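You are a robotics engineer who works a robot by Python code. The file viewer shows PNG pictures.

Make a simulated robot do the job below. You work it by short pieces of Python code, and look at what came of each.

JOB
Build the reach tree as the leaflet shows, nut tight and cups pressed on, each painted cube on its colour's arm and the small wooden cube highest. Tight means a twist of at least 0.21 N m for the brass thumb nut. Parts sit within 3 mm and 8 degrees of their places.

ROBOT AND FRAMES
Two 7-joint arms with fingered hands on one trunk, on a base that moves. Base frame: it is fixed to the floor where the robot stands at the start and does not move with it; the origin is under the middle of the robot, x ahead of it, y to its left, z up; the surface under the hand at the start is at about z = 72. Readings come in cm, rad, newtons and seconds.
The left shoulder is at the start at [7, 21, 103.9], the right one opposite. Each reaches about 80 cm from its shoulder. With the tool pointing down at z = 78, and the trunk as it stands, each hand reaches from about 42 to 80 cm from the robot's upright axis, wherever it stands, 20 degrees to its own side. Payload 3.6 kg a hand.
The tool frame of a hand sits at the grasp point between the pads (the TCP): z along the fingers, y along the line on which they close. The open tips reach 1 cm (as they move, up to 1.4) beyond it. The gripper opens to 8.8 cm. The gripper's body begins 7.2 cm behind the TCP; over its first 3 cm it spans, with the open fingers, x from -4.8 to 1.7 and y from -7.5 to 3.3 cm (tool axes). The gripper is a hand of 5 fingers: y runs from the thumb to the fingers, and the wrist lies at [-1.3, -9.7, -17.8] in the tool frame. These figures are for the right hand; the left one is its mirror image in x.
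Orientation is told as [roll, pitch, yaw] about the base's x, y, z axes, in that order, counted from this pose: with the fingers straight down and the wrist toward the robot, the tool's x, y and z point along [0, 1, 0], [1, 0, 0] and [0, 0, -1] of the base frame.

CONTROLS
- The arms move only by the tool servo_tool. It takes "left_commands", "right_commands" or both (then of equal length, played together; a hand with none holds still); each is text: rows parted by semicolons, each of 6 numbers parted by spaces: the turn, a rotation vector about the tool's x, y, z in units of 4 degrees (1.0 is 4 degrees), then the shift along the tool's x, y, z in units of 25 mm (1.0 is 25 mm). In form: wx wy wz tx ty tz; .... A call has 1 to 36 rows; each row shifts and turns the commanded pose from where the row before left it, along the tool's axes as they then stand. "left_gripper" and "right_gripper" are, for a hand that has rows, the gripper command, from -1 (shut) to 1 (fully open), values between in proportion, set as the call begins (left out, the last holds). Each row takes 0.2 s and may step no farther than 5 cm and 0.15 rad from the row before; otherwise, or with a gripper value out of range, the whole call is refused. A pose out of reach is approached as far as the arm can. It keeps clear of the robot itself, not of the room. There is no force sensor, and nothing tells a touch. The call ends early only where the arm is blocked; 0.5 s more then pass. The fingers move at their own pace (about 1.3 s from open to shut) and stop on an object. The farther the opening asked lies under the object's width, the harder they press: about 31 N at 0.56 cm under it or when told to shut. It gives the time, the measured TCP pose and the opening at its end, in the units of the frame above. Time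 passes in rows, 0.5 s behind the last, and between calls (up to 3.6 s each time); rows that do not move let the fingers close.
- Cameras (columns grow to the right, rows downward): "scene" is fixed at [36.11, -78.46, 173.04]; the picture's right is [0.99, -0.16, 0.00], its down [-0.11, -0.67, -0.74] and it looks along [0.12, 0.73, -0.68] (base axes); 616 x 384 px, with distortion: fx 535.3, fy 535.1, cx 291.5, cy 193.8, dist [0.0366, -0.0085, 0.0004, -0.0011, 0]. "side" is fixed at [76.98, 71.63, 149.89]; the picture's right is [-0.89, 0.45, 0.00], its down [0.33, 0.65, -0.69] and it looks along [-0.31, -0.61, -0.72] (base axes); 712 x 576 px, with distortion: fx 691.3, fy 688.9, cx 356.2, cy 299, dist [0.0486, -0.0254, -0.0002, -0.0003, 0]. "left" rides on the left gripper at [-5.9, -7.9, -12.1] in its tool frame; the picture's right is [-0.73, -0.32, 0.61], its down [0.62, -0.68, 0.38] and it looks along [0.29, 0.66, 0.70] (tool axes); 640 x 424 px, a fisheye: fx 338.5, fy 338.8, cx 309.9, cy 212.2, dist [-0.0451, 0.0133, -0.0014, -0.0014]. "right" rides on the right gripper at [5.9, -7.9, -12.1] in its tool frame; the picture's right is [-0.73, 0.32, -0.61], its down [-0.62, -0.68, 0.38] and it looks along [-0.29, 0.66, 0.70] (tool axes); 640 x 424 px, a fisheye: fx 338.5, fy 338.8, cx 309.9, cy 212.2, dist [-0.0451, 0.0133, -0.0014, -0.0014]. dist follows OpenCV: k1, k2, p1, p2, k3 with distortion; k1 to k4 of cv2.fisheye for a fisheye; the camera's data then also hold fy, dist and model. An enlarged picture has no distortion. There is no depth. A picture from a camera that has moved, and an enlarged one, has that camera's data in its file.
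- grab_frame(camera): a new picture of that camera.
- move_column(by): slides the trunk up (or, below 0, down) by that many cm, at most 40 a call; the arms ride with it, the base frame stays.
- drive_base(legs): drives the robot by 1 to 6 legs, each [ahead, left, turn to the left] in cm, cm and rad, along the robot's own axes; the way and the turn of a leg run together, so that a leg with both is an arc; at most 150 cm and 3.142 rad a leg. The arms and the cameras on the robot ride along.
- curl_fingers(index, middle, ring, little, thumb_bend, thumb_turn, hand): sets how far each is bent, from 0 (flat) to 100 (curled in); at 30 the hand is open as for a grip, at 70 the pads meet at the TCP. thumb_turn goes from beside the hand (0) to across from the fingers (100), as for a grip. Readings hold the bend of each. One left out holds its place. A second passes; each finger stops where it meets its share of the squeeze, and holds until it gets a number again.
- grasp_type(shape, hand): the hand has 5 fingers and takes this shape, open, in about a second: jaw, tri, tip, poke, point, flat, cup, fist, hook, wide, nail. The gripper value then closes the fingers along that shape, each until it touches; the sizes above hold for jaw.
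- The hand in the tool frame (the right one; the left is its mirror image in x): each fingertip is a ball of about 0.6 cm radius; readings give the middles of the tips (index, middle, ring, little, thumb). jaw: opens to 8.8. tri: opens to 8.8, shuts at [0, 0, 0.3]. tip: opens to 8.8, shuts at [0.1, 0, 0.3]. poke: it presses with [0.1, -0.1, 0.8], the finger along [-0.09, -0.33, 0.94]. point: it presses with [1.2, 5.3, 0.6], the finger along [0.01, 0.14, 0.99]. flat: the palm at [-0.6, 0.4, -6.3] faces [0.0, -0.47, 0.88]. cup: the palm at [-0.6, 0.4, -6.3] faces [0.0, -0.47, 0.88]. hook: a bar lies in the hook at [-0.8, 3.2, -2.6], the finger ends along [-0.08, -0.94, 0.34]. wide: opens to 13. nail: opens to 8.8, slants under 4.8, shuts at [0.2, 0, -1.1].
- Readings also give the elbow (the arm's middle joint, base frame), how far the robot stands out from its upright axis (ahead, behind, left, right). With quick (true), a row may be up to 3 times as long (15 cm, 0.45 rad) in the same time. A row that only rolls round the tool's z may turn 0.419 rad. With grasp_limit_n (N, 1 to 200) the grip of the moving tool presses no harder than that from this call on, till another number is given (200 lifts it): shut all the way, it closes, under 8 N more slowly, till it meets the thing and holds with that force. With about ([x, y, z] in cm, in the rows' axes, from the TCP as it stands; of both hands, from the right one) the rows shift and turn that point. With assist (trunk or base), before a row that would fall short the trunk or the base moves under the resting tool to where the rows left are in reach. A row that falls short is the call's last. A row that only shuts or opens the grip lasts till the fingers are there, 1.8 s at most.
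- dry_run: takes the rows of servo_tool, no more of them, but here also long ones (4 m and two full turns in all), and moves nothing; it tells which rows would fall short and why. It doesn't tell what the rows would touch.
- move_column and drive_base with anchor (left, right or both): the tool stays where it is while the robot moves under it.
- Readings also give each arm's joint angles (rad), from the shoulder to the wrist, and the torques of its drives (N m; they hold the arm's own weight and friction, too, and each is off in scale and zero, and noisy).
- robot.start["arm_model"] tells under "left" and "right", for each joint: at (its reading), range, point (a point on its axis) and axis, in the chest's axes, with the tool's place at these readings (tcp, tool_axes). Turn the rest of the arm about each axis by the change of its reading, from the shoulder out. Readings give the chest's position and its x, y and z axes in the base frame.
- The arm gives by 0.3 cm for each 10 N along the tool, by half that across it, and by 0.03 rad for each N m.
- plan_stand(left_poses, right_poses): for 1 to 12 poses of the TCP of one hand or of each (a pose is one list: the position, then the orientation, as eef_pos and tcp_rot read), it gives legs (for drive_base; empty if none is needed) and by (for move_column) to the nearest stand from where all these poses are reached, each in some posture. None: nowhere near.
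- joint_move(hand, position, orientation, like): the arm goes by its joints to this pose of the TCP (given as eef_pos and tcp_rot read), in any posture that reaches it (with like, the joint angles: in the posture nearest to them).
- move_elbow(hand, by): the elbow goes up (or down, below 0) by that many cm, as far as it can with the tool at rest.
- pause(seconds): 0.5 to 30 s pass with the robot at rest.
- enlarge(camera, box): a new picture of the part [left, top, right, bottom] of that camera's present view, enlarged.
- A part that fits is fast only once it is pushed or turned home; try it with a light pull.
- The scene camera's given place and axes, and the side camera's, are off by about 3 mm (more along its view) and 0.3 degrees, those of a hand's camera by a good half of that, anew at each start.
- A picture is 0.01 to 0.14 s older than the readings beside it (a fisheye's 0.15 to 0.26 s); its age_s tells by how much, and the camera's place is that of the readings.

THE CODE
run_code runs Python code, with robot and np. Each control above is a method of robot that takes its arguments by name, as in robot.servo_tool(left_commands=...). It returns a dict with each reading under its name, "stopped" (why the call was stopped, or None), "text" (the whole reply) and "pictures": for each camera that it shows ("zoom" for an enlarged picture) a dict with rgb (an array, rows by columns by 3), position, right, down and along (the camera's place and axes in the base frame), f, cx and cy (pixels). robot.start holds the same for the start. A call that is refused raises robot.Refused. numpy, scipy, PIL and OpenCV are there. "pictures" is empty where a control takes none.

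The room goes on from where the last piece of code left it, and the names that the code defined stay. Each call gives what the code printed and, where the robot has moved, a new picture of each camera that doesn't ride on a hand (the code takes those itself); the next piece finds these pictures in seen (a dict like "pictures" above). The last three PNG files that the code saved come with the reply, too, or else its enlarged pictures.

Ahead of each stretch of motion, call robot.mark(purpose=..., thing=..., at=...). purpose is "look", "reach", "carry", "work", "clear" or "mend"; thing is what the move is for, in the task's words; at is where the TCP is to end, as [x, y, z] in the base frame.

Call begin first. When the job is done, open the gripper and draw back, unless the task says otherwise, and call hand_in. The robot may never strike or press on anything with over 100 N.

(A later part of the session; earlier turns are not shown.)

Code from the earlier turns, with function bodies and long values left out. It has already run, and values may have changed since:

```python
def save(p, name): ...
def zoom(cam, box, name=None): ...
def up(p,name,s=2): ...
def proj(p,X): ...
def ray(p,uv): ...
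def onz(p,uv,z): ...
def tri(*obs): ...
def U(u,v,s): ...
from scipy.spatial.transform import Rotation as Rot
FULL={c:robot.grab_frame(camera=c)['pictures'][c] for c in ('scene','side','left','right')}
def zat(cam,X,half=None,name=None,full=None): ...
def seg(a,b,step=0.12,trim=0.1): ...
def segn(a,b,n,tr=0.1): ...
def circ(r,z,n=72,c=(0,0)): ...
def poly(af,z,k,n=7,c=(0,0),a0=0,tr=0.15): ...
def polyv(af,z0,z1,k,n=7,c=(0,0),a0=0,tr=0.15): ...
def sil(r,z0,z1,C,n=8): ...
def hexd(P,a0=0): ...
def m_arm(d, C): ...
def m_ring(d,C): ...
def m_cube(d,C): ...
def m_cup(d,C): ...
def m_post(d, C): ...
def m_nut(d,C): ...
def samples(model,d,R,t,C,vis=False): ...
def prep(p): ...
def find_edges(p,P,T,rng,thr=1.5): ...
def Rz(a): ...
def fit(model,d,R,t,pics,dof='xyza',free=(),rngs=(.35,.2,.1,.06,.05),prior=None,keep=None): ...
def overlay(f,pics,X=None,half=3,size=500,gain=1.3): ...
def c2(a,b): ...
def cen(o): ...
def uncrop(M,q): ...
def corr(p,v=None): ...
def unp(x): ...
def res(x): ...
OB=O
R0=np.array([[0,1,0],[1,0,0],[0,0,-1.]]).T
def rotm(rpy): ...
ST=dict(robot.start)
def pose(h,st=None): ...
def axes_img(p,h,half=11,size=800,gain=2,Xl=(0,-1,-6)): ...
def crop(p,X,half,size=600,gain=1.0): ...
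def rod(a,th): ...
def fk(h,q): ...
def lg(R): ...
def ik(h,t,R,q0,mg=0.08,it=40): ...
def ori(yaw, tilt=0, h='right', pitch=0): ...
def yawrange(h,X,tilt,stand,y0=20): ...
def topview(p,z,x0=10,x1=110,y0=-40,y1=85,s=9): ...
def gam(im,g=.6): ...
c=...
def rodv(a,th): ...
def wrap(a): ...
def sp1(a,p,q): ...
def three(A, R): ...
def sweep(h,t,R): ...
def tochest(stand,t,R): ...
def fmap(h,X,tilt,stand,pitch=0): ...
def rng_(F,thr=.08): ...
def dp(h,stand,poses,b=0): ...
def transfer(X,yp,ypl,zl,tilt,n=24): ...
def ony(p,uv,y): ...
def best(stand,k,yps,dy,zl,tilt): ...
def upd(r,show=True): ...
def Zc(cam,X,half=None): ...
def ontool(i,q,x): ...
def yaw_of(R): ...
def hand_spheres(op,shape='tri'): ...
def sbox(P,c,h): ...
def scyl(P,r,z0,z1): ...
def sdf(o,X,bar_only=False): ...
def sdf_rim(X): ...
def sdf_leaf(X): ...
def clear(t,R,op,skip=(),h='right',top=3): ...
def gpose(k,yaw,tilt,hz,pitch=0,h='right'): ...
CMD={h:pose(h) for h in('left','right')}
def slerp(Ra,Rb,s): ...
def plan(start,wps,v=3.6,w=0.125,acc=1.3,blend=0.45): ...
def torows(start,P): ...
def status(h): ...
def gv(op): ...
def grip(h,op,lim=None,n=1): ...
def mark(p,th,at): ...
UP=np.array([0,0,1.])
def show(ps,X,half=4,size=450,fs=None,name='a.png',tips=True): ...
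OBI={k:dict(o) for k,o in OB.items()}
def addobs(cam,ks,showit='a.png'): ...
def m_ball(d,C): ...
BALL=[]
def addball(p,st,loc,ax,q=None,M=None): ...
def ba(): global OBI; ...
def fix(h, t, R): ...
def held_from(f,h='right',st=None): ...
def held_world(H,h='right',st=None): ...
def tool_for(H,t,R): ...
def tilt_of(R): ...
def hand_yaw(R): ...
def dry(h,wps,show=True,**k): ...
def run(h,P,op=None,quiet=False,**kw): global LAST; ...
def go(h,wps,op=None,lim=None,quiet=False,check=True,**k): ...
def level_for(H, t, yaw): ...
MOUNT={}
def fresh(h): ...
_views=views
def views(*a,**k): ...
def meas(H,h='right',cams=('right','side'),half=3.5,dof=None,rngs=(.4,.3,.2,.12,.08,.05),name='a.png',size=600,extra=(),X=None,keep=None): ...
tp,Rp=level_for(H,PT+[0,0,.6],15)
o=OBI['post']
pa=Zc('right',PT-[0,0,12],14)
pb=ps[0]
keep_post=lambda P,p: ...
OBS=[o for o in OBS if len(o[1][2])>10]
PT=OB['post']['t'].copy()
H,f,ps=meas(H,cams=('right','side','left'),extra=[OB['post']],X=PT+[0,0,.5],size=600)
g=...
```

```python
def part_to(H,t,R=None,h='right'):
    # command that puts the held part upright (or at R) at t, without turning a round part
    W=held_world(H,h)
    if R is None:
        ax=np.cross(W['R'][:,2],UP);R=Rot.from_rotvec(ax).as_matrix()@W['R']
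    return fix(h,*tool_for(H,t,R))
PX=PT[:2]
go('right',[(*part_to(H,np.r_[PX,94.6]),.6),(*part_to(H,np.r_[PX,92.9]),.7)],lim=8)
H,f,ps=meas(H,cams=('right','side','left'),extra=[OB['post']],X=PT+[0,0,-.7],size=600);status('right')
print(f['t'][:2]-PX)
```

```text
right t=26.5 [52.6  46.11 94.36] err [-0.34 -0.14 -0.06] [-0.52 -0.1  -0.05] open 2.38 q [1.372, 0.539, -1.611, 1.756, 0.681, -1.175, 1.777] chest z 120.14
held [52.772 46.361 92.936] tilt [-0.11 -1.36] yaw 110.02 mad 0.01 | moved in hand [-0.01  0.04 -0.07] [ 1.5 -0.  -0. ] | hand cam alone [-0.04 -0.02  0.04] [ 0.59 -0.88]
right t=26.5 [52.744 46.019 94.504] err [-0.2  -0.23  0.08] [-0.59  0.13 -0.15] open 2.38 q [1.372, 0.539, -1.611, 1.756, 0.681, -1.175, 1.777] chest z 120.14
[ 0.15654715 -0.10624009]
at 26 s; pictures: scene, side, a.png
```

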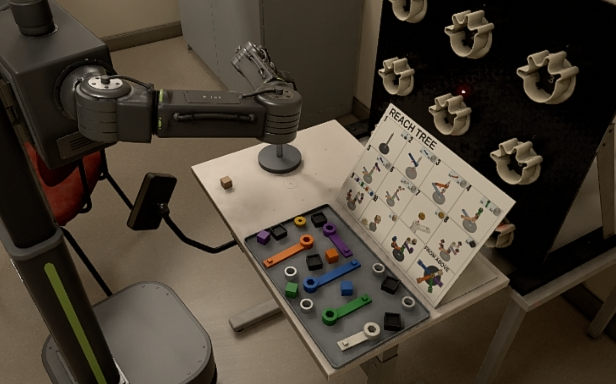

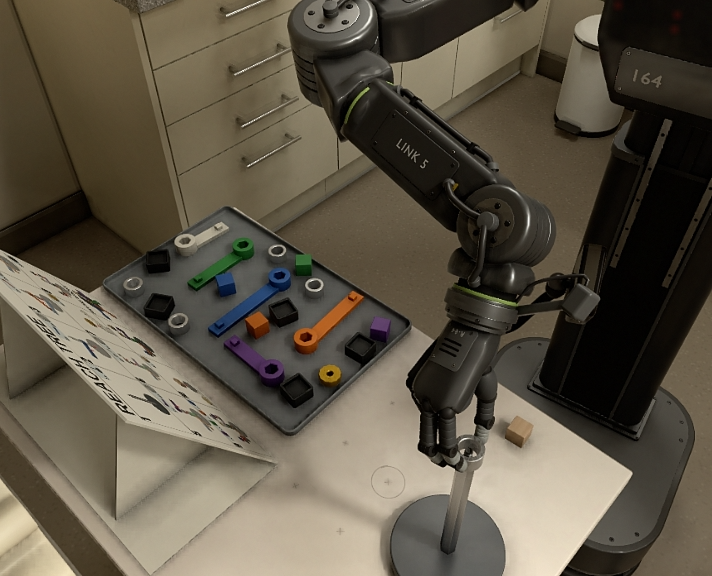

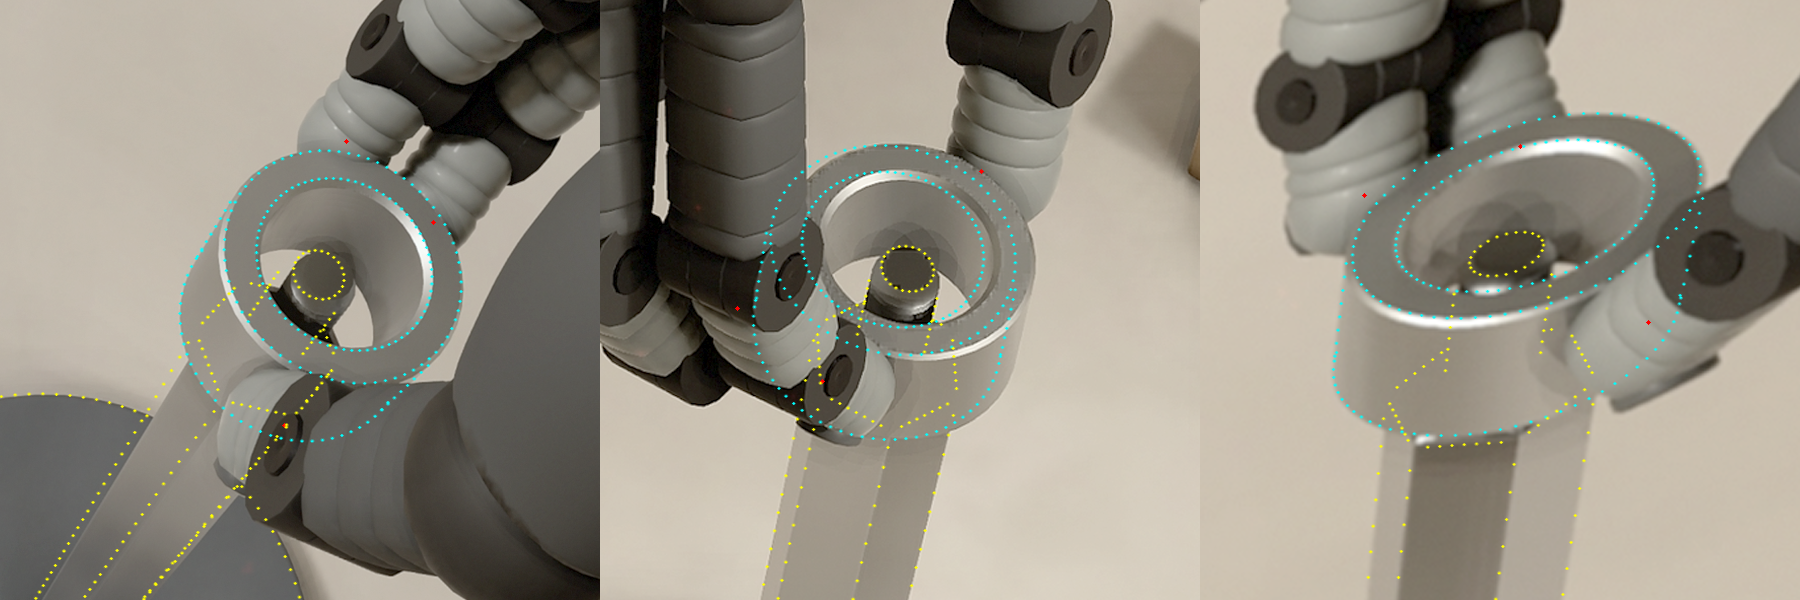

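```python
for i in range(3): print(fresh('right')[0].round(3))
H,f,ps=meas(H,cams=('right','side','left'),extra=[OB['post']],X=PT+[0,0,-.7],size=600);status('right')
print(f['t'][:2]-PX,[p['age_s'] for p in ps])
for p in ps:
    g=fit(f['model'],f['d'],f['R'],f['t'],[p],'xyrp',rngs=(.35,.2,.15,.08,.05));print(p['cam'],g['t'].round(2),tilt_of(g['R']),round(g['mad'],4))
```

```text
[52.744 46.019 94.504]
[52.744 46.019 94.504]
[52.744 46.019 94.504]
held [52.771 46.361 92.936] tilt [-0.04 -1.37] yaw 110.0 mad 0.01 | moved in hand [-0.  0.  0.] [ 0.   0.1 -0. ] | hand cam alone [-0.04 -0.02  0.04] [ 0.58 -0.9 ]
right t=26.5 [52.744 46.019 94.504] err [-0.2  -0.23  0.08] [-0.59  0.13 -0.15] open 2.38 q [1.372, 0.539, -1.611, 1.756, 0.681, -1.175, 1.777] chest z 120.14
[ 0.15538375 -0.10596811] [0.206, 0.073, 0.204]
right [52.76 46.35 92.94] [ 0.36 -1.19] 0.0066
side [52.59 46.43 92.94] [-0.75 -1.31] 0.0054
left [52.77 46.37 92.94] [-0.17 -1.4 ] 0.0109
at 26 s; pictures: a.png
```

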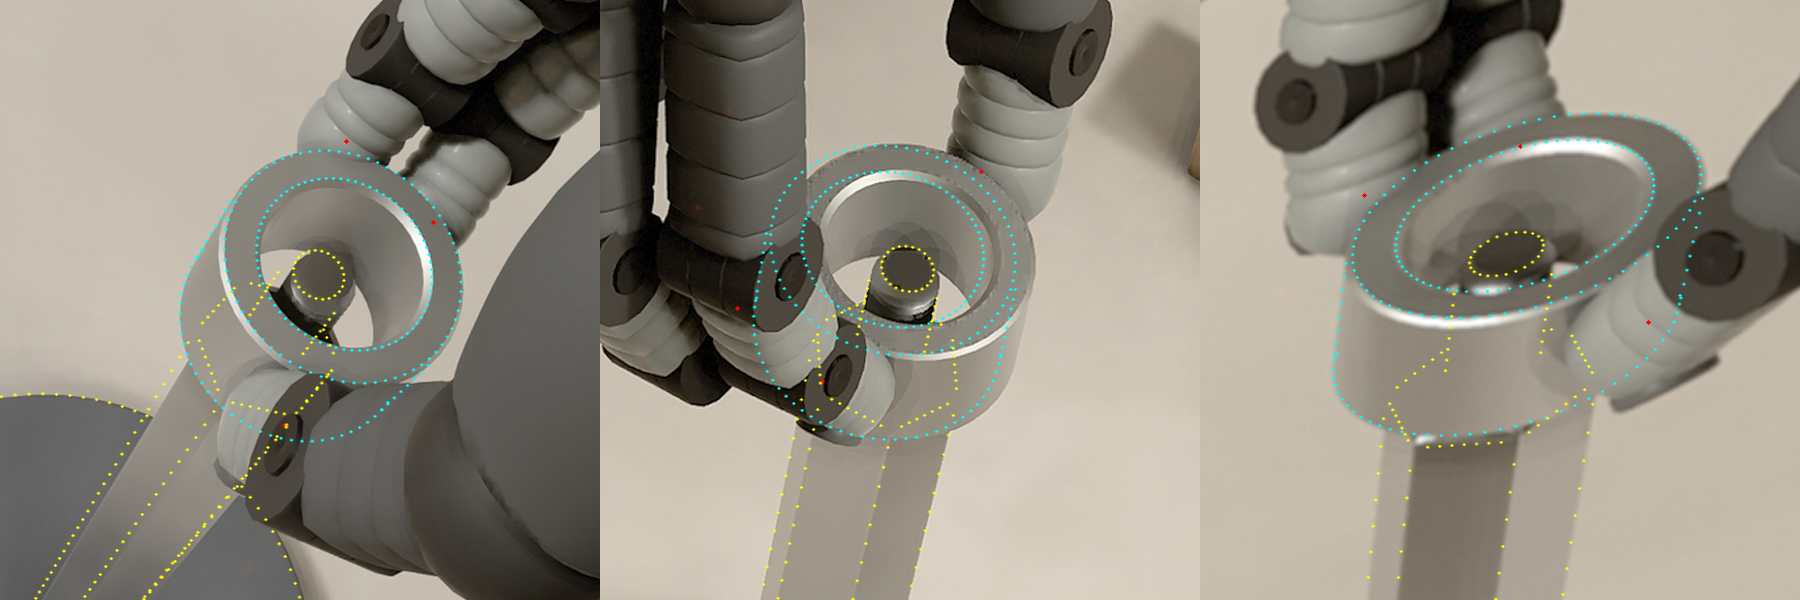

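```python
upd(robot.pause(seconds=0.5));status('right');print(fresh('right')[0].round(3))
H,f,ps=meas(H,cams=('right','side','left'),extra=[OB['post']],X=PT+[0,0,-.7],size=600);status('right')
print(f['t'][:2]-PX,[p['age_s'] for p in ps])
```

```text
right t=27.0 [52.59 46.12 94.37] err [-0.35 -0.13 -0.05] [-0.52 -0.1  -0.05] open 2.38 q [1.372, 0.539, -1.611, 1.756, 0.681, -1.175, 1.778] chest z 120.14
[52.737 46.022 94.516]
held [52.754 46.359 92.957] tilt [ 0.19 -1.26] yaw 109.98 mad 0.009 | moved in hand [-0.01 -0.    0.01] [-0.1  0.2 -0. ] | hand cam alone [-0.03 -0.01  0.03] [ 0.62 -0.9 ]
right t=27.0 [52.737 46.022 94.516] err [-0.2  -0.23  0.1 ] [-0.57  0.12 -0.15] open 2.38 q [1.372, 0.539, -1.611, 1.756, 0.681, -1.175, 1.778] chest z 120.14
[ 0.13898738 -0.10750269] [0.213, 0.081, 0.178]
at 27 s; pictures: scene, side, a.png
```

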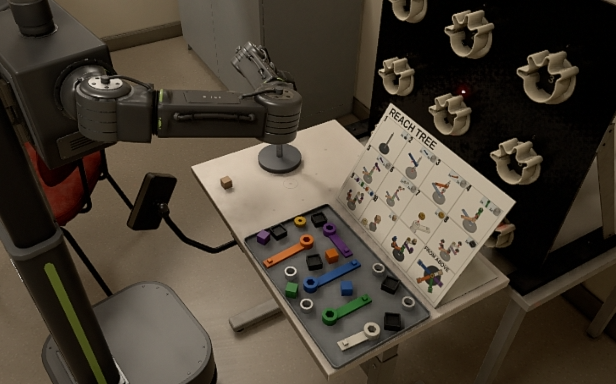

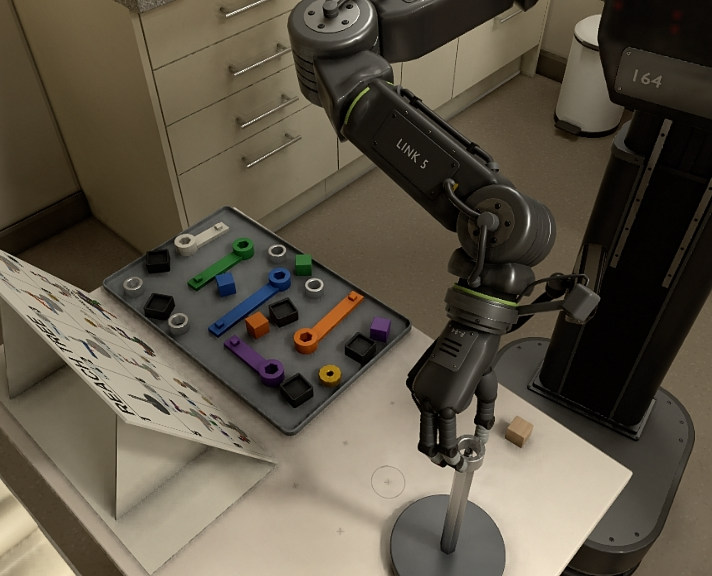

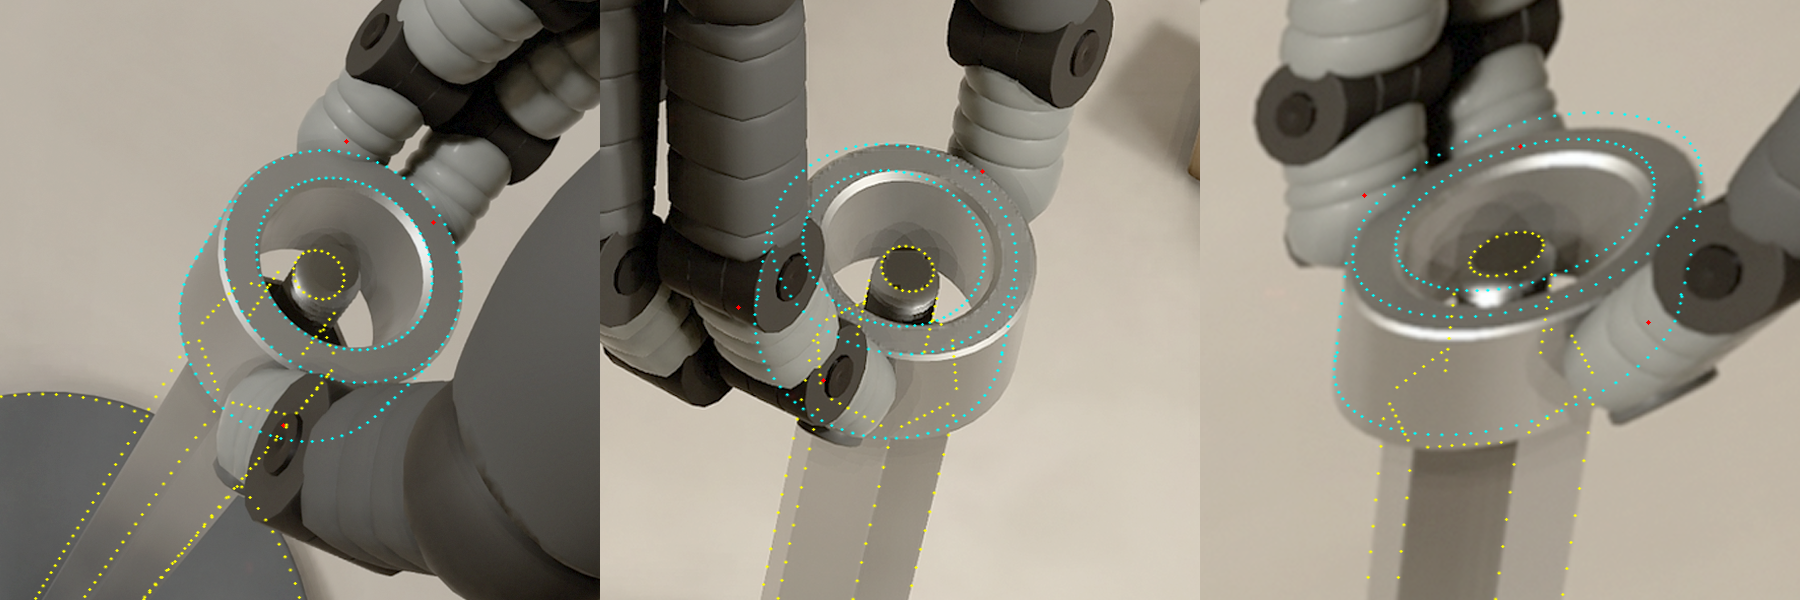

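```python
o=OB['post']
for p in ps:
    g=fit(f['model'],f['d'],f['R'],f['t'],[p],'xyzrp',rngs=(.35,.2,.15,.08,.05));print(p['cam'],'ring',g['t'].round(2),tilt_of(g['R']),round(g['mad'],4))
    g=fit(o['model'],o['d'],o['R'],o['t'],[p],'xy',rngs=(.2,.15,.08,.05),keep=lambda P,p:(P[:,2]<-4.5)|(P[:,2]>-.01));print('    post',(g['t']-o['t']).round(2),round(g['mad'],4))
g=fit(f['model'],f['d'],f['R'],[52.62,46.42,92.85],ps[1:],'xyzrp',rngs=(.35,.2,.15,.08,.05));print('side+left',g['t'].round(2),tilt_of(g['R']),round(g['mad'],4))
show(ps,PT-[0,0,.7],3,600,[g,o])
print(ps[0]['raw'],MOUNT['right'])
```

```text
right ring [52.72 46.35 92.99] [ 0.62 -0.89] 0.0061
    post [ 0.17 -0.08  0.  ] 0.0046
side ring [52.7  46.55 93.16] [-1.04 -1.45] 0.0043
    post [0.01 0.01 0.  ] 0.003
left ring [52.45 46.46 93.07] [ 0.42 -1.28] 0.0088
    post [ 0.02 -0.01  0.  ] 0.0059
side+left [52.58 46.44 92.94] [-0.02 -1.46] 0.0104
{'position': array([ 44.46,  45.58, 107.72]), 'right': array([ 0.5351, -0.7702,  0.3471]), 'down': array([-0.5289, -0.6258, -0.5733]), 'along': array([ 0.6587,  0.1232, -0.7423])} (array([  5.88002996,  -7.9400202 , -12.06003014]), array([[-0.72471325, -0.6258099 , -0.28836204],
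       [ 0.32440402, -0.67908991,  0.65848229],
       [-0.60790849,  0.38366504,  0.6951607 ]]))
at 27 s; pictures: a.png
```

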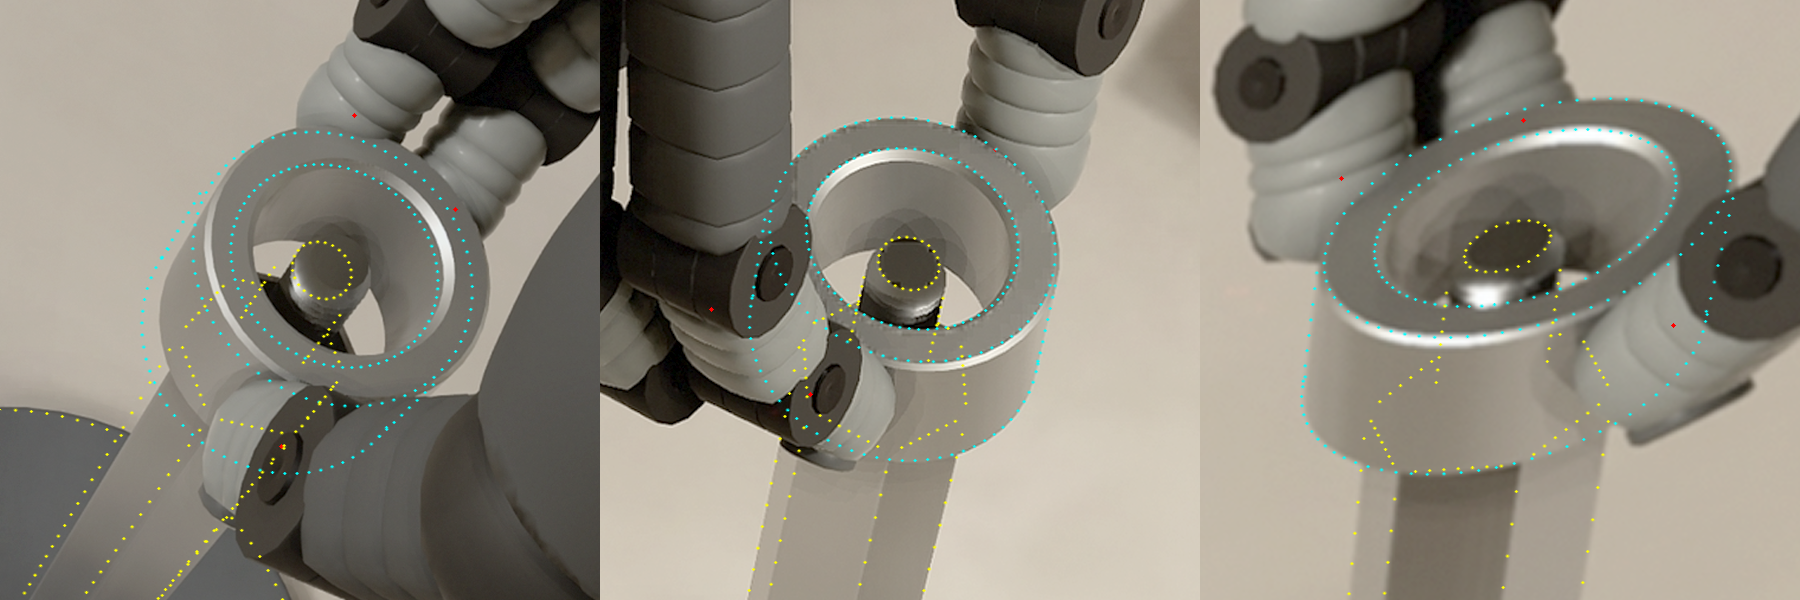

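```python
def rawfrom(h,t,R):
    A=R@MOUNT[h][1];return dict(position=t+R@MOUNT[h][0],right=A[:,0],down=A[:,1],along=A[:,2])
def fresh(h): return pose(h)
views=_views
_zat=zat
def zat(cam,X,half=None,name=None,full=None):
    z=_zat(cam,X,half,name,full)
    if cam in MOUNT: z['raw']=rawfrom(cam,*pose(cam))
    return z
ST['right_eef_pos']=[52.59,46.12,94.37];ST['left_eef_pos']=LAST['left_eef_pos'];ST['left_tcp_rot']=LAST['left_tcp_rot'];ST['right_tcp_rot']=LAST['right_tcp_rot']
st2=BALL[0][0]['st'];print(st2['right_eef_pos'],ST['left_eef_pos'])
for p in [m[0] for _,m,_ in OBS]+[b[0] for b in BALL]:
    if p['cam'] not in MOUNT or p.get('redone'): continue
    raw=p.get('raw',p);z=raw['position'][2];p['redone']=True
    if p['cam']=='left' and z>130: p['raw']=rawfrom('left',*pose('left'))
    if p['cam']=='right' and z<95: p['raw']=rawfrom('right',*pose('right',st2))
    if p['cam']=='right' and 105<z<111: p['raw']=dict(raw,position=raw['position']+np.array([52.35,46.29,96.39])-[52.267,46.251,96.378])
ba();PT=OB['post']['t'].copy();PX=PT[:2]
H=held_from(dict(g,t=g['t']+np.r_[PX,0]-[52.62,46.47,0]))
H,f,ps=meas(H,cams=('right','side','left'),extra=[OB['post']],X=PT+[0,0,-.7],size=600);print(f['t'][:2]-PX,H['t'],H['R'][:,2])
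```

```text
[55.68, -5.94, 77.12] [19.37, 67.7, 122.59]
mad 0.013495996037414616 balls [ 0.04 -0.06  0.04 -0.04  0.08  0.06 -0.05  0.02  0.03 -0.02  0.02  0.04
 -0.14  0.03 -0.02  0.03]
poses [[-0.04, 0.0, -0.0, -0.04, -0.09, -0.02], [0.02, 0.01, 0.01, 0.06, 0.03, 0.02], [-0.05, 0.03, 0.01, -0.02, -0.08, -0.01], [-0.08, -0.0, 0.02, -0.05, -0.02, -0.05], [0.09, -0.01, -0.04, -0.03, 0.07, 0.1]]
scene [ 0.19  0.13 -0.07] [ 0.23 -0.07  0.07]
side [-0.13 -0.02 -0.29] [-0.12  0.04 -0.03]
left [-0.09  0.14  0.21] [ 0.04 -0.12  0.01]
right [-0.09 -0.12 -0.05] [-0.13  0.01  0.07]
s2 [55.64 -5.7  72.41] nut [54.08 18.6  72.41] cubeW [36.08 37.51 71.99] post [52.66 46.48 94.4 ] 30.402169322487865 20.776539891054792
held [52.586 46.418 92.875] tilt [ 0.03 -1.29] yaw 109.98 mad 0.009 | moved in hand [-0.03 -0.03 -0.07] [-0.2  0.1  0. ] | hand cam alone [-0.02 -0.02  0.02] [ 0.45 -0.9 ]
[-0.07680428 -0.062325  ] [-0.20671035  0.04715794  1.50918797] [ 0.30029192  0.01174164 -0.95377508]
at 27 s; pictures: a.png
```

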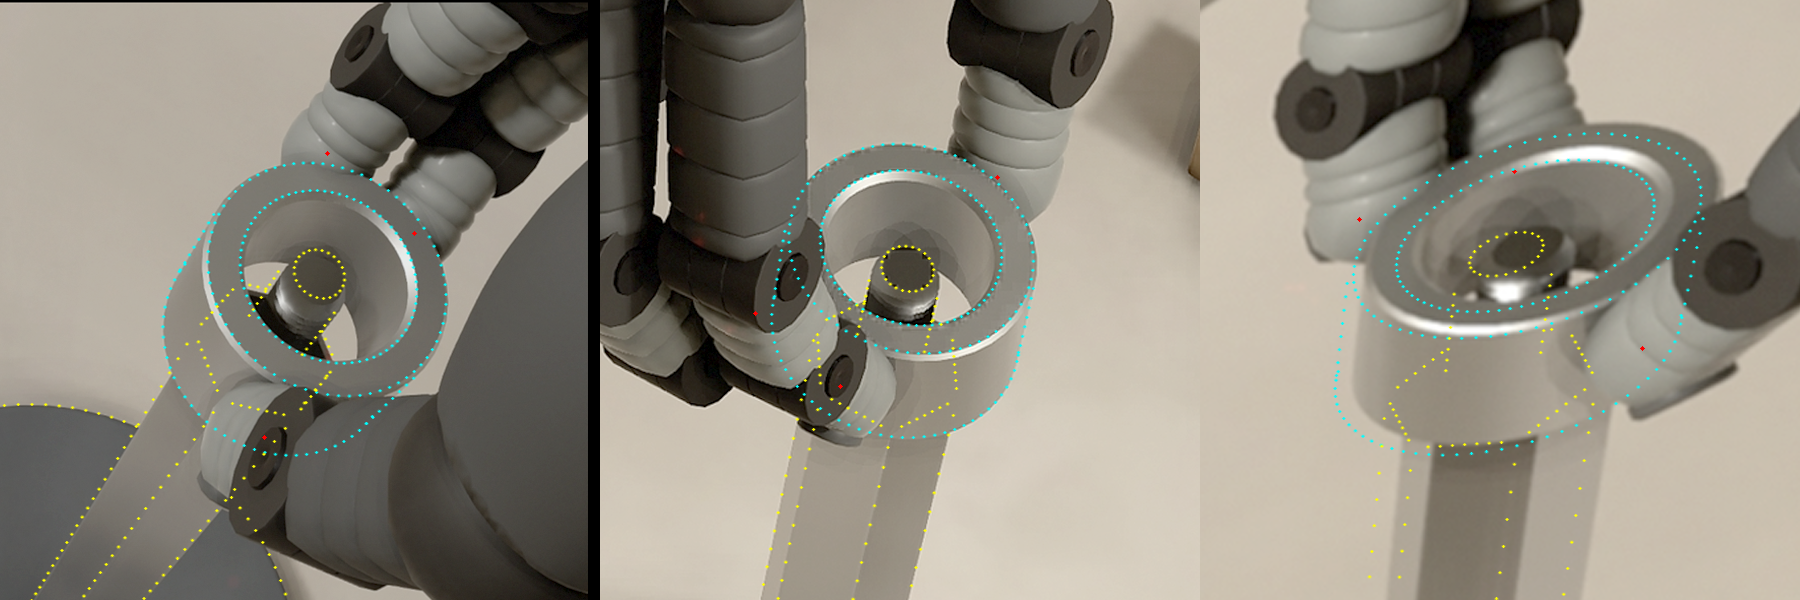

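```python
for _,m,_2 in OBS:
    if m[0]['cam']=='left' and m[0]['raw']['position'][2]>130: m[0]['raw']=rawfrom('left',*pose('left',st2))
ba();PT=OB['post']['t'].copy();PX=PT[:2]
def reg(p,zmax=-4.5,stud=True):
    # shift a hand camera's picture so that the post in it lies at its known place
    if p['cam'] not in MOUNT: return p
    o=OB['post'];pw=Zc(p['cam'],o['t']-[0,0,12],13)
    g=fit(o['model'],o['d'],o['R'],o['t'],[p,pw],'xy',rngs=(.3,.2,.1,.06,.05),keep=lambda P,q:(P[:,2]<zmax)|((P[:,2]>-.01)&stud))
    d=g['t']-o['t'];print('reg',p['cam'],d[:2].round(2),round(g['mad'],3),end='; ')
    return dict(p,position=p['position']-d)
def measp(H,cams=('right','side','left'),name='a.png',zmax=-4.5,stud=True,half=3.5,size=600,X=None,keep=None,extra=()):
    W=held_world(H);X=W['t']+[0,0,.7] if X is None else X;ps=[reg(p,zmax,stud) for p in views(X,half,cams,name=None)]
    dof='xyzrp' if W['model'] in(m_ring,m_nut) else 'xyzrpa'
    g=fit(W['model'],W['d'],W['R'],W['t'],ps[:1],dof,rngs=(.4,.3,.2,.12,.08,.05),keep=keep)
    f=fit(g['model'],g['d'],g['R'],g['t'],ps,dof,rngs=(.2,.12,.08,.05),keep=keep)
    print('\nheld: off axis',(f['t'][:2]-OB['post']['t'][:2]).round(3),'z',f['t'][2].round(2),'tilt',tilt_of(f['R']),'yaw',round(f['yaw'],2),'mad',round(f['mad'],3),'| moved in hand',(f['t']-W['t']).round(2),np.degrees(lg(f['R']@W['R'].T)).round(1))
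    H2=held_from(f);print('lean %.1f'%np.degrees(np.arcsin(H2['R'][0,2])),'in hand',H2['t'].round(2))
    if name: show(ps,X,half,size,[f,OB['post'],*extra],name)
    return H2,f,ps
def postcheck():
    o=OB['post'];ps=[Zc('side',o['t']-[0,0,20],7.5),Zc('side',o['t']-[0,0,2],3)]
    g=fit(o['model'],o['d'],o['R'],o['t'],ps,'xyrpa',rngs=(.4,.2,.1,.06,.05));print('post moved',(g['t']-o['t']).round(2),'tilt',tilt_of(g['R']),'yaw',round(g['yaw'],2),round(g['mad'],3));return g
def settle(s=.5): upd(robot.pause(seconds=s))
def lean(t,R,c,deg):
    Q=Rot.from_rotvec(R[:,1]*np.radians(deg)).as_matrix();return c+Q@(t-c),Q@R
t1,R1=part_to(H,np.r_[PX,92.4]);c=t1+R1@(H['t']+H['R'][:,2]*1.1)
t2,R2=lean(t1,R1,c,5.5);print(R1.T@UP,R2.T@UP)
go('right',[(t1,R1,.4),(t1-2.3*UP,R1,.6),(t2-5*UP,R2,.8)],lim=5)
settle();H,f,ps=measp(H,zmax=-9,half=5);g=postcheck()
```

```text
Traceback (most recent call last):
  File "code46", line 3, in <module>
    if m[0]['cam']=='left' and m[0]['raw']['position'][2]>130: m[0]['raw']=rawfrom('left',*pose('left',st2))
                               ~~~~^^^^^^^
KeyError: 'raw'
at 27 s; pictures: none, as the robot has not moved
```

```python
for _,m,_2 in OBS:
    if m[0]['cam']=='left' and m[0].get('raw',m[0])['position'][2]>130: m[0]['raw']=rawfrom('left',*pose('left',st2))
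ba();PT=OB['post']['t'].copy();PX=PT[:2]
def reg(p,zmax=-4.5,stud=True):
    if p['cam'] not in MOUNT: return p
    o=OB['post'];pw=Zc(p['cam'],o['t']-[0,0,12],13)
    g=fit(o['model'],o['d'],o['R'],o['t'],[p,pw],'xy',rngs=(.3,.2,.1,.06,.05),keep=lambda P,q:(P[:,2]<zmax)|((P[:,2]>-.01)&stud))
    d=g['t']-o['t'];print('reg',p['cam'],d[:2].round(2),round(g['mad'],3),end='; ')
    return dict(p,position=p['position']-d)
def measp(H,cams=('right','side','left'),name='a.png',zmax=-4.5,stud=True,half=3.5,size=600,X=None,keep=None,extra=()):
    W=held_world(H);X=W['t']+[0,0,.7] if X is None else X;ps=[reg(p,zmax,stud) for p in views(X,half,cams,name=None)]
    dof='xyzrp' if W['model'] in(m_ring,m_nut) else 'xyzrpa'
    g=fit(W['model'],W['d'],W['R'],W['t'],ps[:1],dof,rngs=(.4,.3,.2,.12,.08,.05),keep=keep)
    f=fit(g['model'],g['d'],g['R'],g['t'],ps,dof,rngs=(.2,.12,.08,.05),keep=keep)
    print('\nheld: off axis',(f['t'][:2]-OB['post']['t'][:2]).round(3),'z',f['t'][2].round(2),'tilt',tilt_of(f['R']),'yaw',round(f['yaw'],2),'mad',round(f['mad'],3),'| moved in hand',(f['t']-W['t']).round(2),np.degrees(lg(f['R']@W['R'].T)).round(1))
    H2=held_from(f);print('lean %.1f'%np.degrees(np.arcsin(H2['R'][0,2])),'in hand',H2['t'].round(2))
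    if name: show(ps,X,half,size,[f,OB['post'],*extra],name)
    return H2,f,ps
def postcheck():
    o=OB['post'];ps=[Zc('side',o['t']-[0,0,20],7.5),Zc('side',o['t']-[0,0,2],3)]
    g=fit(o['model'],o['d'],o['R'],o['t'],ps,'xyrpa',rngs=(.4,.2,.1,.06,.05));print('post moved',(g['t']-o['t']).round(2),'tilt',tilt_of(g['R']),'yaw',round(g['yaw'],2),round(g['mad'],3));return g
def settle(s=.5): upd(robot.pause(seconds=s))
def lean(t,R,c,deg):
    Q=Rot.from_rotvec(R[:,1]*np.radians(deg)).as_matrix();return c+Q@(t-c),Q@R
H,f,ps=measp(H,name=None)
t1,R1=part_to(H,np.r_[PX,92.4]);c=t1+R1@(H['t']+H['R'][:,2]*1.1)
t2,R2=lean(t1,R1,c,5.5);print(R1.T@UP,R2.T@UP)
assert (R2.T@UP)[0]>(R1.T@UP)[0]
go('right',[(t1,R1,.4),(t1-2.3*UP,R1,.6),(t2-5*UP,R2,.8)],lim=5)
settle();H,f,ps=measp(H,zmax=-9,half=5);g=postcheck()
```

```text
mad 0.011808495509982728 balls [ 0.04 -0.05  0.04 -0.03  0.08  0.06 -0.05  0.02  0.03 -0.02  0.02  0.04
 -0.14  0.03 -0.03  0.03]
poses [[-0.04, 0.03, 0.0, -0.11, -0.06, 0.04], [0.02, -0.01, 0.01, 0.13, 0.01, -0.02], [-0.06, 0.03, 0.01, -0.02, -0.08, -0.01], [-0.07, -0.01, 0.02, -0.04, -0.01, -0.05], [0.08, -0.01, -0.04, -0.03, 0.07, 0.11]]
scene [ 0.19  0.15 -0.04] [ 0.25 -0.06  0.09]
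side [-0.15 -0.01 -0.28] [-0.11  0.05 -0.02]
left [-0.11  0.18  0.24] [ 0.03 -0.1   0.03]
right [-0.1  -0.13 -0.06] [-0.13  0.02  0.09]
s2 [55.65 -5.7  72.42] nut [54.09 18.61 72.42] cubeW [36.1  37.51 72.  ] post [52.68 46.48 94.41] 30.40823008084852 20.775554099115425
reg right [-0.01 -0.01] 0.012; reg left [-0.11 -0.15] 0.013; 
held: off axis [-0.051 -0.039] z 92.91 tilt [-0.49 -1.31] yaw 109.99 mad 0.011 | moved in hand [0.04 0.02 0.04] [ 0.  -0.5 -0. ]
lean 17.6 in hand [-0.19  0.1   1.48]
[ 0.31104176  0.00350663 -0.95038978] [ 0.40070061  0.00350663 -0.91620234]
right t=29.5 [52.74 46.16 88.64] err [-0.27 -0.13 -0.25] [-0.33  0.06  0.06] open 2.5 q [1.257, 0.552, -1.639, 1.693, 0.559, -1.014, 1.848] chest z 119.65
reg right [-0.03  0.  ] 0.017; reg left [-0.11 -0.14] 0.015; 
held: off axis [0.001 0.054] z 87.2 tilt [ 1.05 -3.05] yaw 110.6 mad 0.008 | moved in hand [-0.04 -0.05 -0.01] [-2.4 -0.6  0.5]
lean 20.1 in hand [-0.23  0.04  1.47]
post moved [-0.01 -0.    0.  ] tilt [-0.03 -0.02] yaw 30.37 0.006
at 30 s; pictures: scene, side, a.png
```

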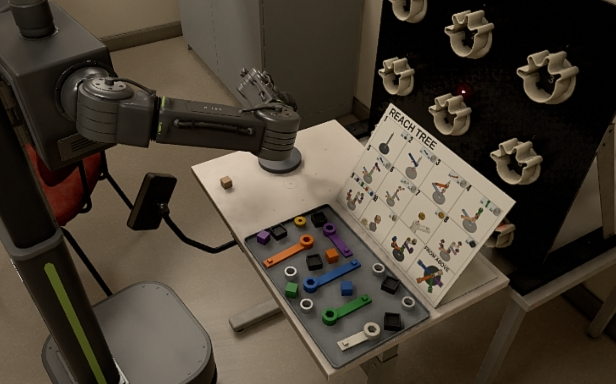

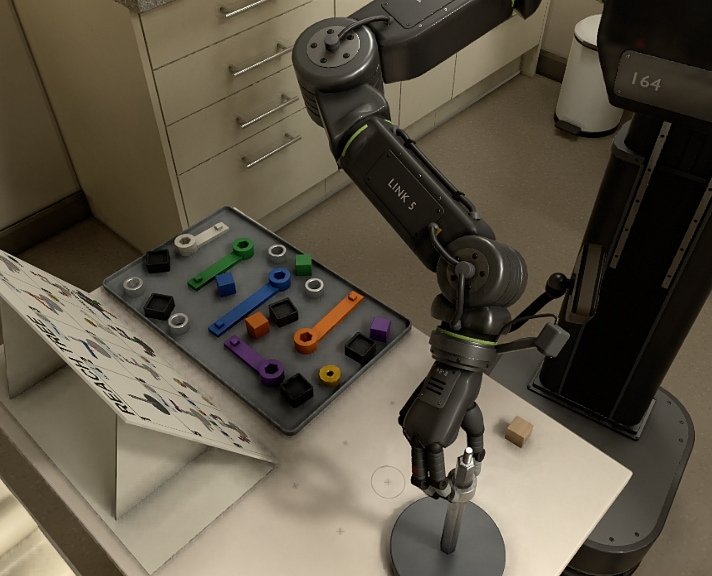

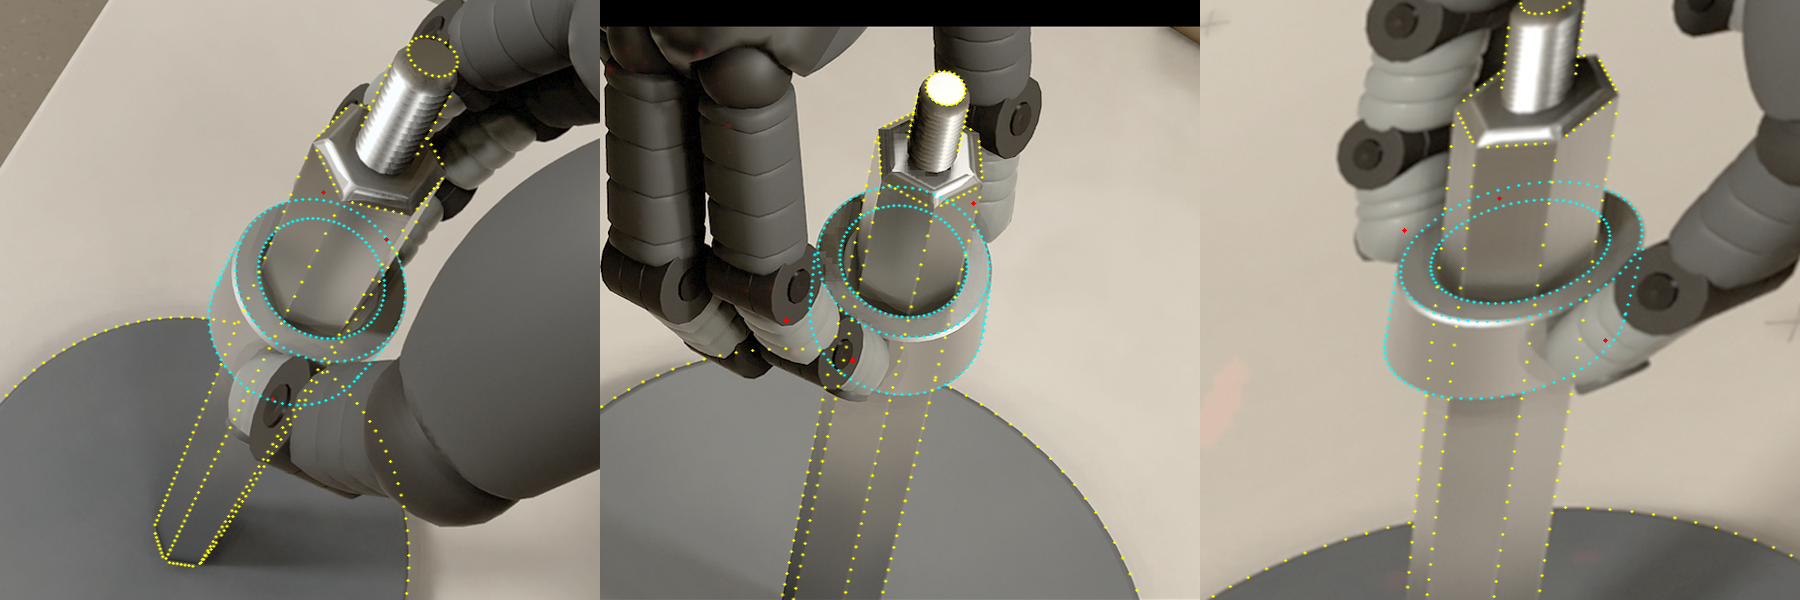

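```python
ZB=PT[2]-OB['post']['d']['hb'];print(ZB)
t1,R1=CMD['right'];dz=f['t'][2]-(ZB+.12)
go('right',[(t1-dz*UP+[0,-.04,0],R1,1.5)]+[],)
settle();H,f,ps=measp(H,zmax=-2.5,half=5,cams=('right','side','left'));g=postcheck()
```

```text
73.63525681469925
right t=32.4 [52.63 46.31 75.31] err [-0.38  0.06 -0.13] [-0.22  0.09  0.12] open 2.53 q [1.021, 0.421, -1.688, 1.358, 0.307, -0.773, 1.944] chest z 119.65
Traceback (most recent call last):
  File "code26", line 2, in Zc
    def Zc(cam,X,half=None): return corr(zat(cam,X,half))
                                         ~~~^^^^^^^^^^^^
  File "code45", line 8, in zat
    z=_zat(cam,X,half,name,full)
  File "code8", line 14, in zat
    z=zoom(cam,np.round([cx-hx,cy-hy,cx+hx,cy+hy]),name); z['cam']=cam
  File "code2", line 3, in zoom
    r=robot.enlarge(camera=cam, box=[int(b) for b in box])
Refused: -223 is not a number from 0 to 640
at 33 s; pictures: scene, side, 336_zoom.png, 338_zoom.png, 340_zoom.png
```

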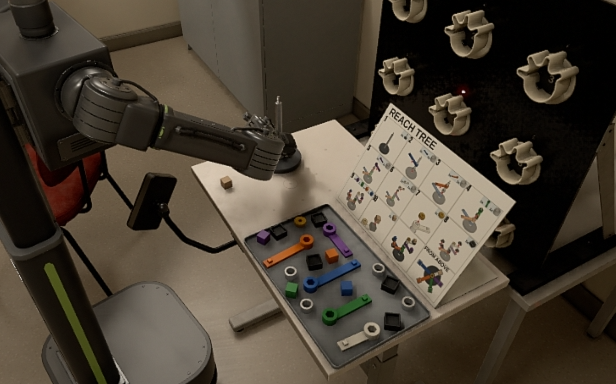

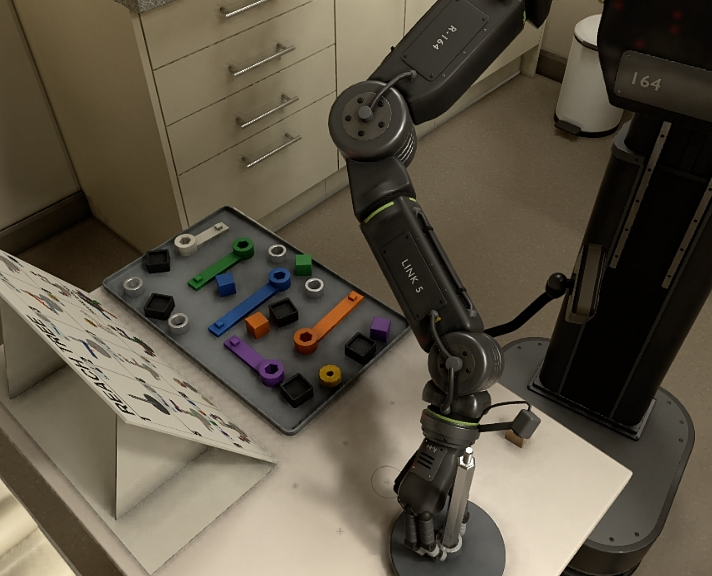

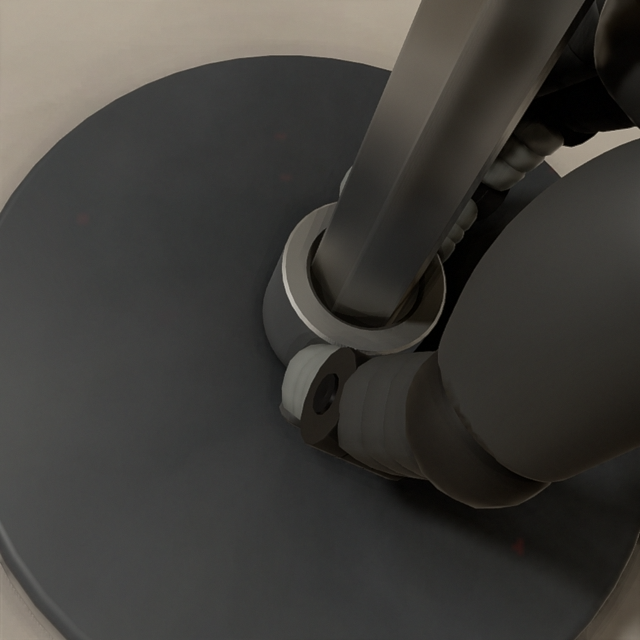

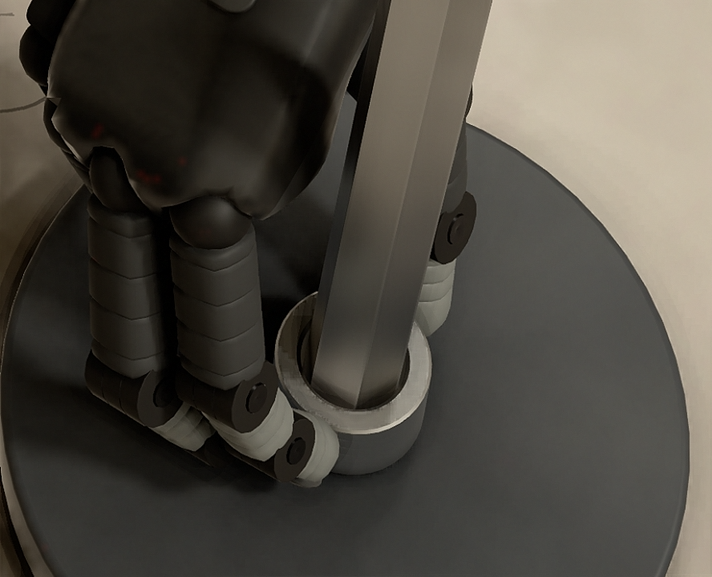

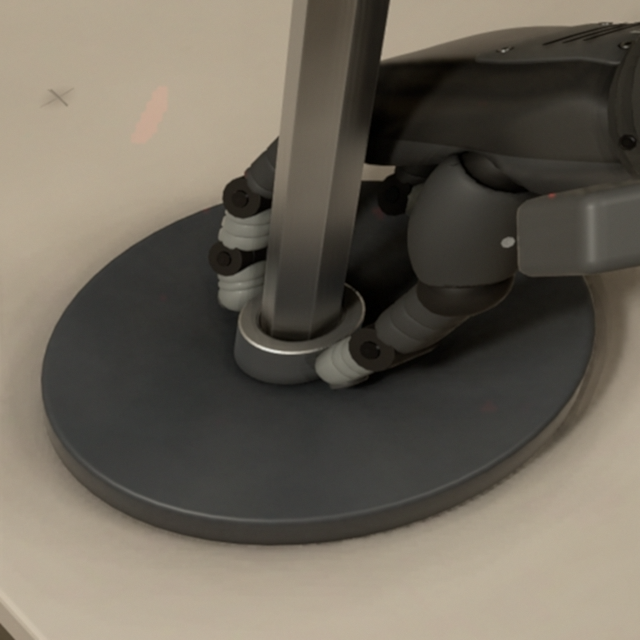

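```python
def _zat(cam,X,half=None,name=None,full=None):
    p=full or robot.grab_frame(camera=cam)['pictures'][cam]
    h,w=p['rgb'].shape[:2];uv=proj(p,X);dist=np.linalg.norm(np.array(X)-p['position'])
    hp=0 if half is None else half*p['f']/dist
    hy=min(max(hp,h/12),h/2);hx=min(hy*w/h,w/2)
    if p.get('model')=='fisheye': hx=hy=min(max(hp,30),180)
    cx=np.clip(uv[0],hx,w-hx);cy=np.clip(uv[1],hy,h-hy)
    z=zoom(cam,np.round([cx-hx,cy-hy,cx+hx,cy+hy]),name);z['cam']=cam;return z
def hand_spheres(op,shape='tri'):
    a=op/2+.6;k=(5-a)/2.5
    ch=[([(1.1,2.6,-6.9),(1.0,3.9-.45*k,-3.55+.45*k),(.8,a-.3+.9*k,-1.45+.45*k),(.7,a,.28)],.66),
        ([(-.7,3.2,-7),(-.7,5.5-1.07*k,-3.75+.6*k),(-.7,a+.65+.48*k,-1.35+.6*k),(-.7,a,.28)],.66),
        ([(0,-2.8,-7.7),(0,-3.55+.2*k,-4.3),(0,-a+.55-1.35*k,-1.8+.25*k),(0,-a,.15)],.7),
        ([(-2.4,2.9,-6.8),(-2.4,2.2,-3.05),(-2.2,0,-3.3),(-2.1,-.55,-4.6)],.68),([(-4,2,-6.6),(-3.75,1.6,-3.65),(-3.45,.1,-3.6),(-3.15,-.8,-5)],.66)]
    S=[]
    for c,r in ch:
        c=np.array(c,float)
        for i in range(3):
            for s in np.linspace(0,1,5): S.append([*(c[i]+(c[i+1]-c[i])*s),.62 if(i==2 and s==1) else r])
    for x in(-3.7,-2,-.5,.7):
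        for y,z in((1.8,-7.3),(.3,-7.6),(-1.5,-8.8),(-3.2,-10.2)): S.append([x,y,z,1.05])
    S+=[[0,-3,-6,1.25],[-1.3,-5.2,-11.9,4],[-1.3,-9.7,-17.8,5],[5.9,-8.3,-12.6,1.9]]
    return np.array(S)
H,f,ps=measp(H,zmax=-2.5,half=5,cams=('right','side','left'),name=None);g=postcheck()
OB['s2']=dict(OB['s2'],t=np.r_[PX,ZB],R=np.eye(3))
for y in range(-60,-15,5): print(y,clear(*gpose('armB',y,26,1.25),4.3,['armB']))
def away(d=4.5,up=2.5,h='right'):
    t,R=CMD[h];u=-R[:,0]*(1 if h=='right' else -1);u[2]=0;u/=np.linalg.norm(u);return t+u*d+up*UP,R
for y in(-50,-40,-30):
    tg,Rg=gpose('armB',y,26,1.25);Rp=ori(y+68,26)
    a=away();print(y,dry('right',[a,(a[0]+[0,-8,5],a[1]),(tg+7*UP,Rg),(tg,Rg),(tg+7*UP,Rg),(np.r_[PX,99]-[0,12,0],Rp),(np.r_[PX,96],Rp),(np.r_[PX,77],Rp)]))
```

```text
reg right [-0.06  0.12] 0.007; reg left [-0.07 -0.16] 0.015; 
held: off axis [-0.031  0.044] z 73.83 tilt [ 0.57 -1.97] yaw 110.84 mad 0.009 | moved in hand [ 0.08 -0.16 -0.04] [-1.1 -0.5  0.2]
lean 21.3 in hand [-0.4   0.07  1.44]
post moved [-0.01 -0.    0.  ] tilt [-0.03 -0.  ] yaw 30.4 0.005
-60 [('cubeG', -0.0), ('s1', 0.58), ('s3', 0.76)]
-55 [('cubeG', 0.03), ('s1', 0.57), ('s3', 0.71)]
-50 [('cubeG', 0.22), ('s1', 0.61), ('s3', 0.62)]
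-45 [('cubeG', 0.53), ('s3', 0.62), ('s1', 0.67)]
-40 [('s3', 0.62), ('armBbar', 0.63), ('s1', 0.77)]
-35 [('armBbar', 0.49), ('s3', 0.62), ('cubeG', 0.83)]
-30 [('armBbar', 0.35), ('cubeG', 0.54), ('s3', 0.62)]
-25 [('armBbar', 0.23), ('cubeG', 0.25), ('s3', 0.62)]
-20 [('cubeG', -0.01), ('armBbar', 0.13), ('s3', 0.65)]
-50 True
-40 True
-30 True
at 33 s; pictures: scene, side, 352_zoom.png, 354_zoom.png, 356_zoom.png
```

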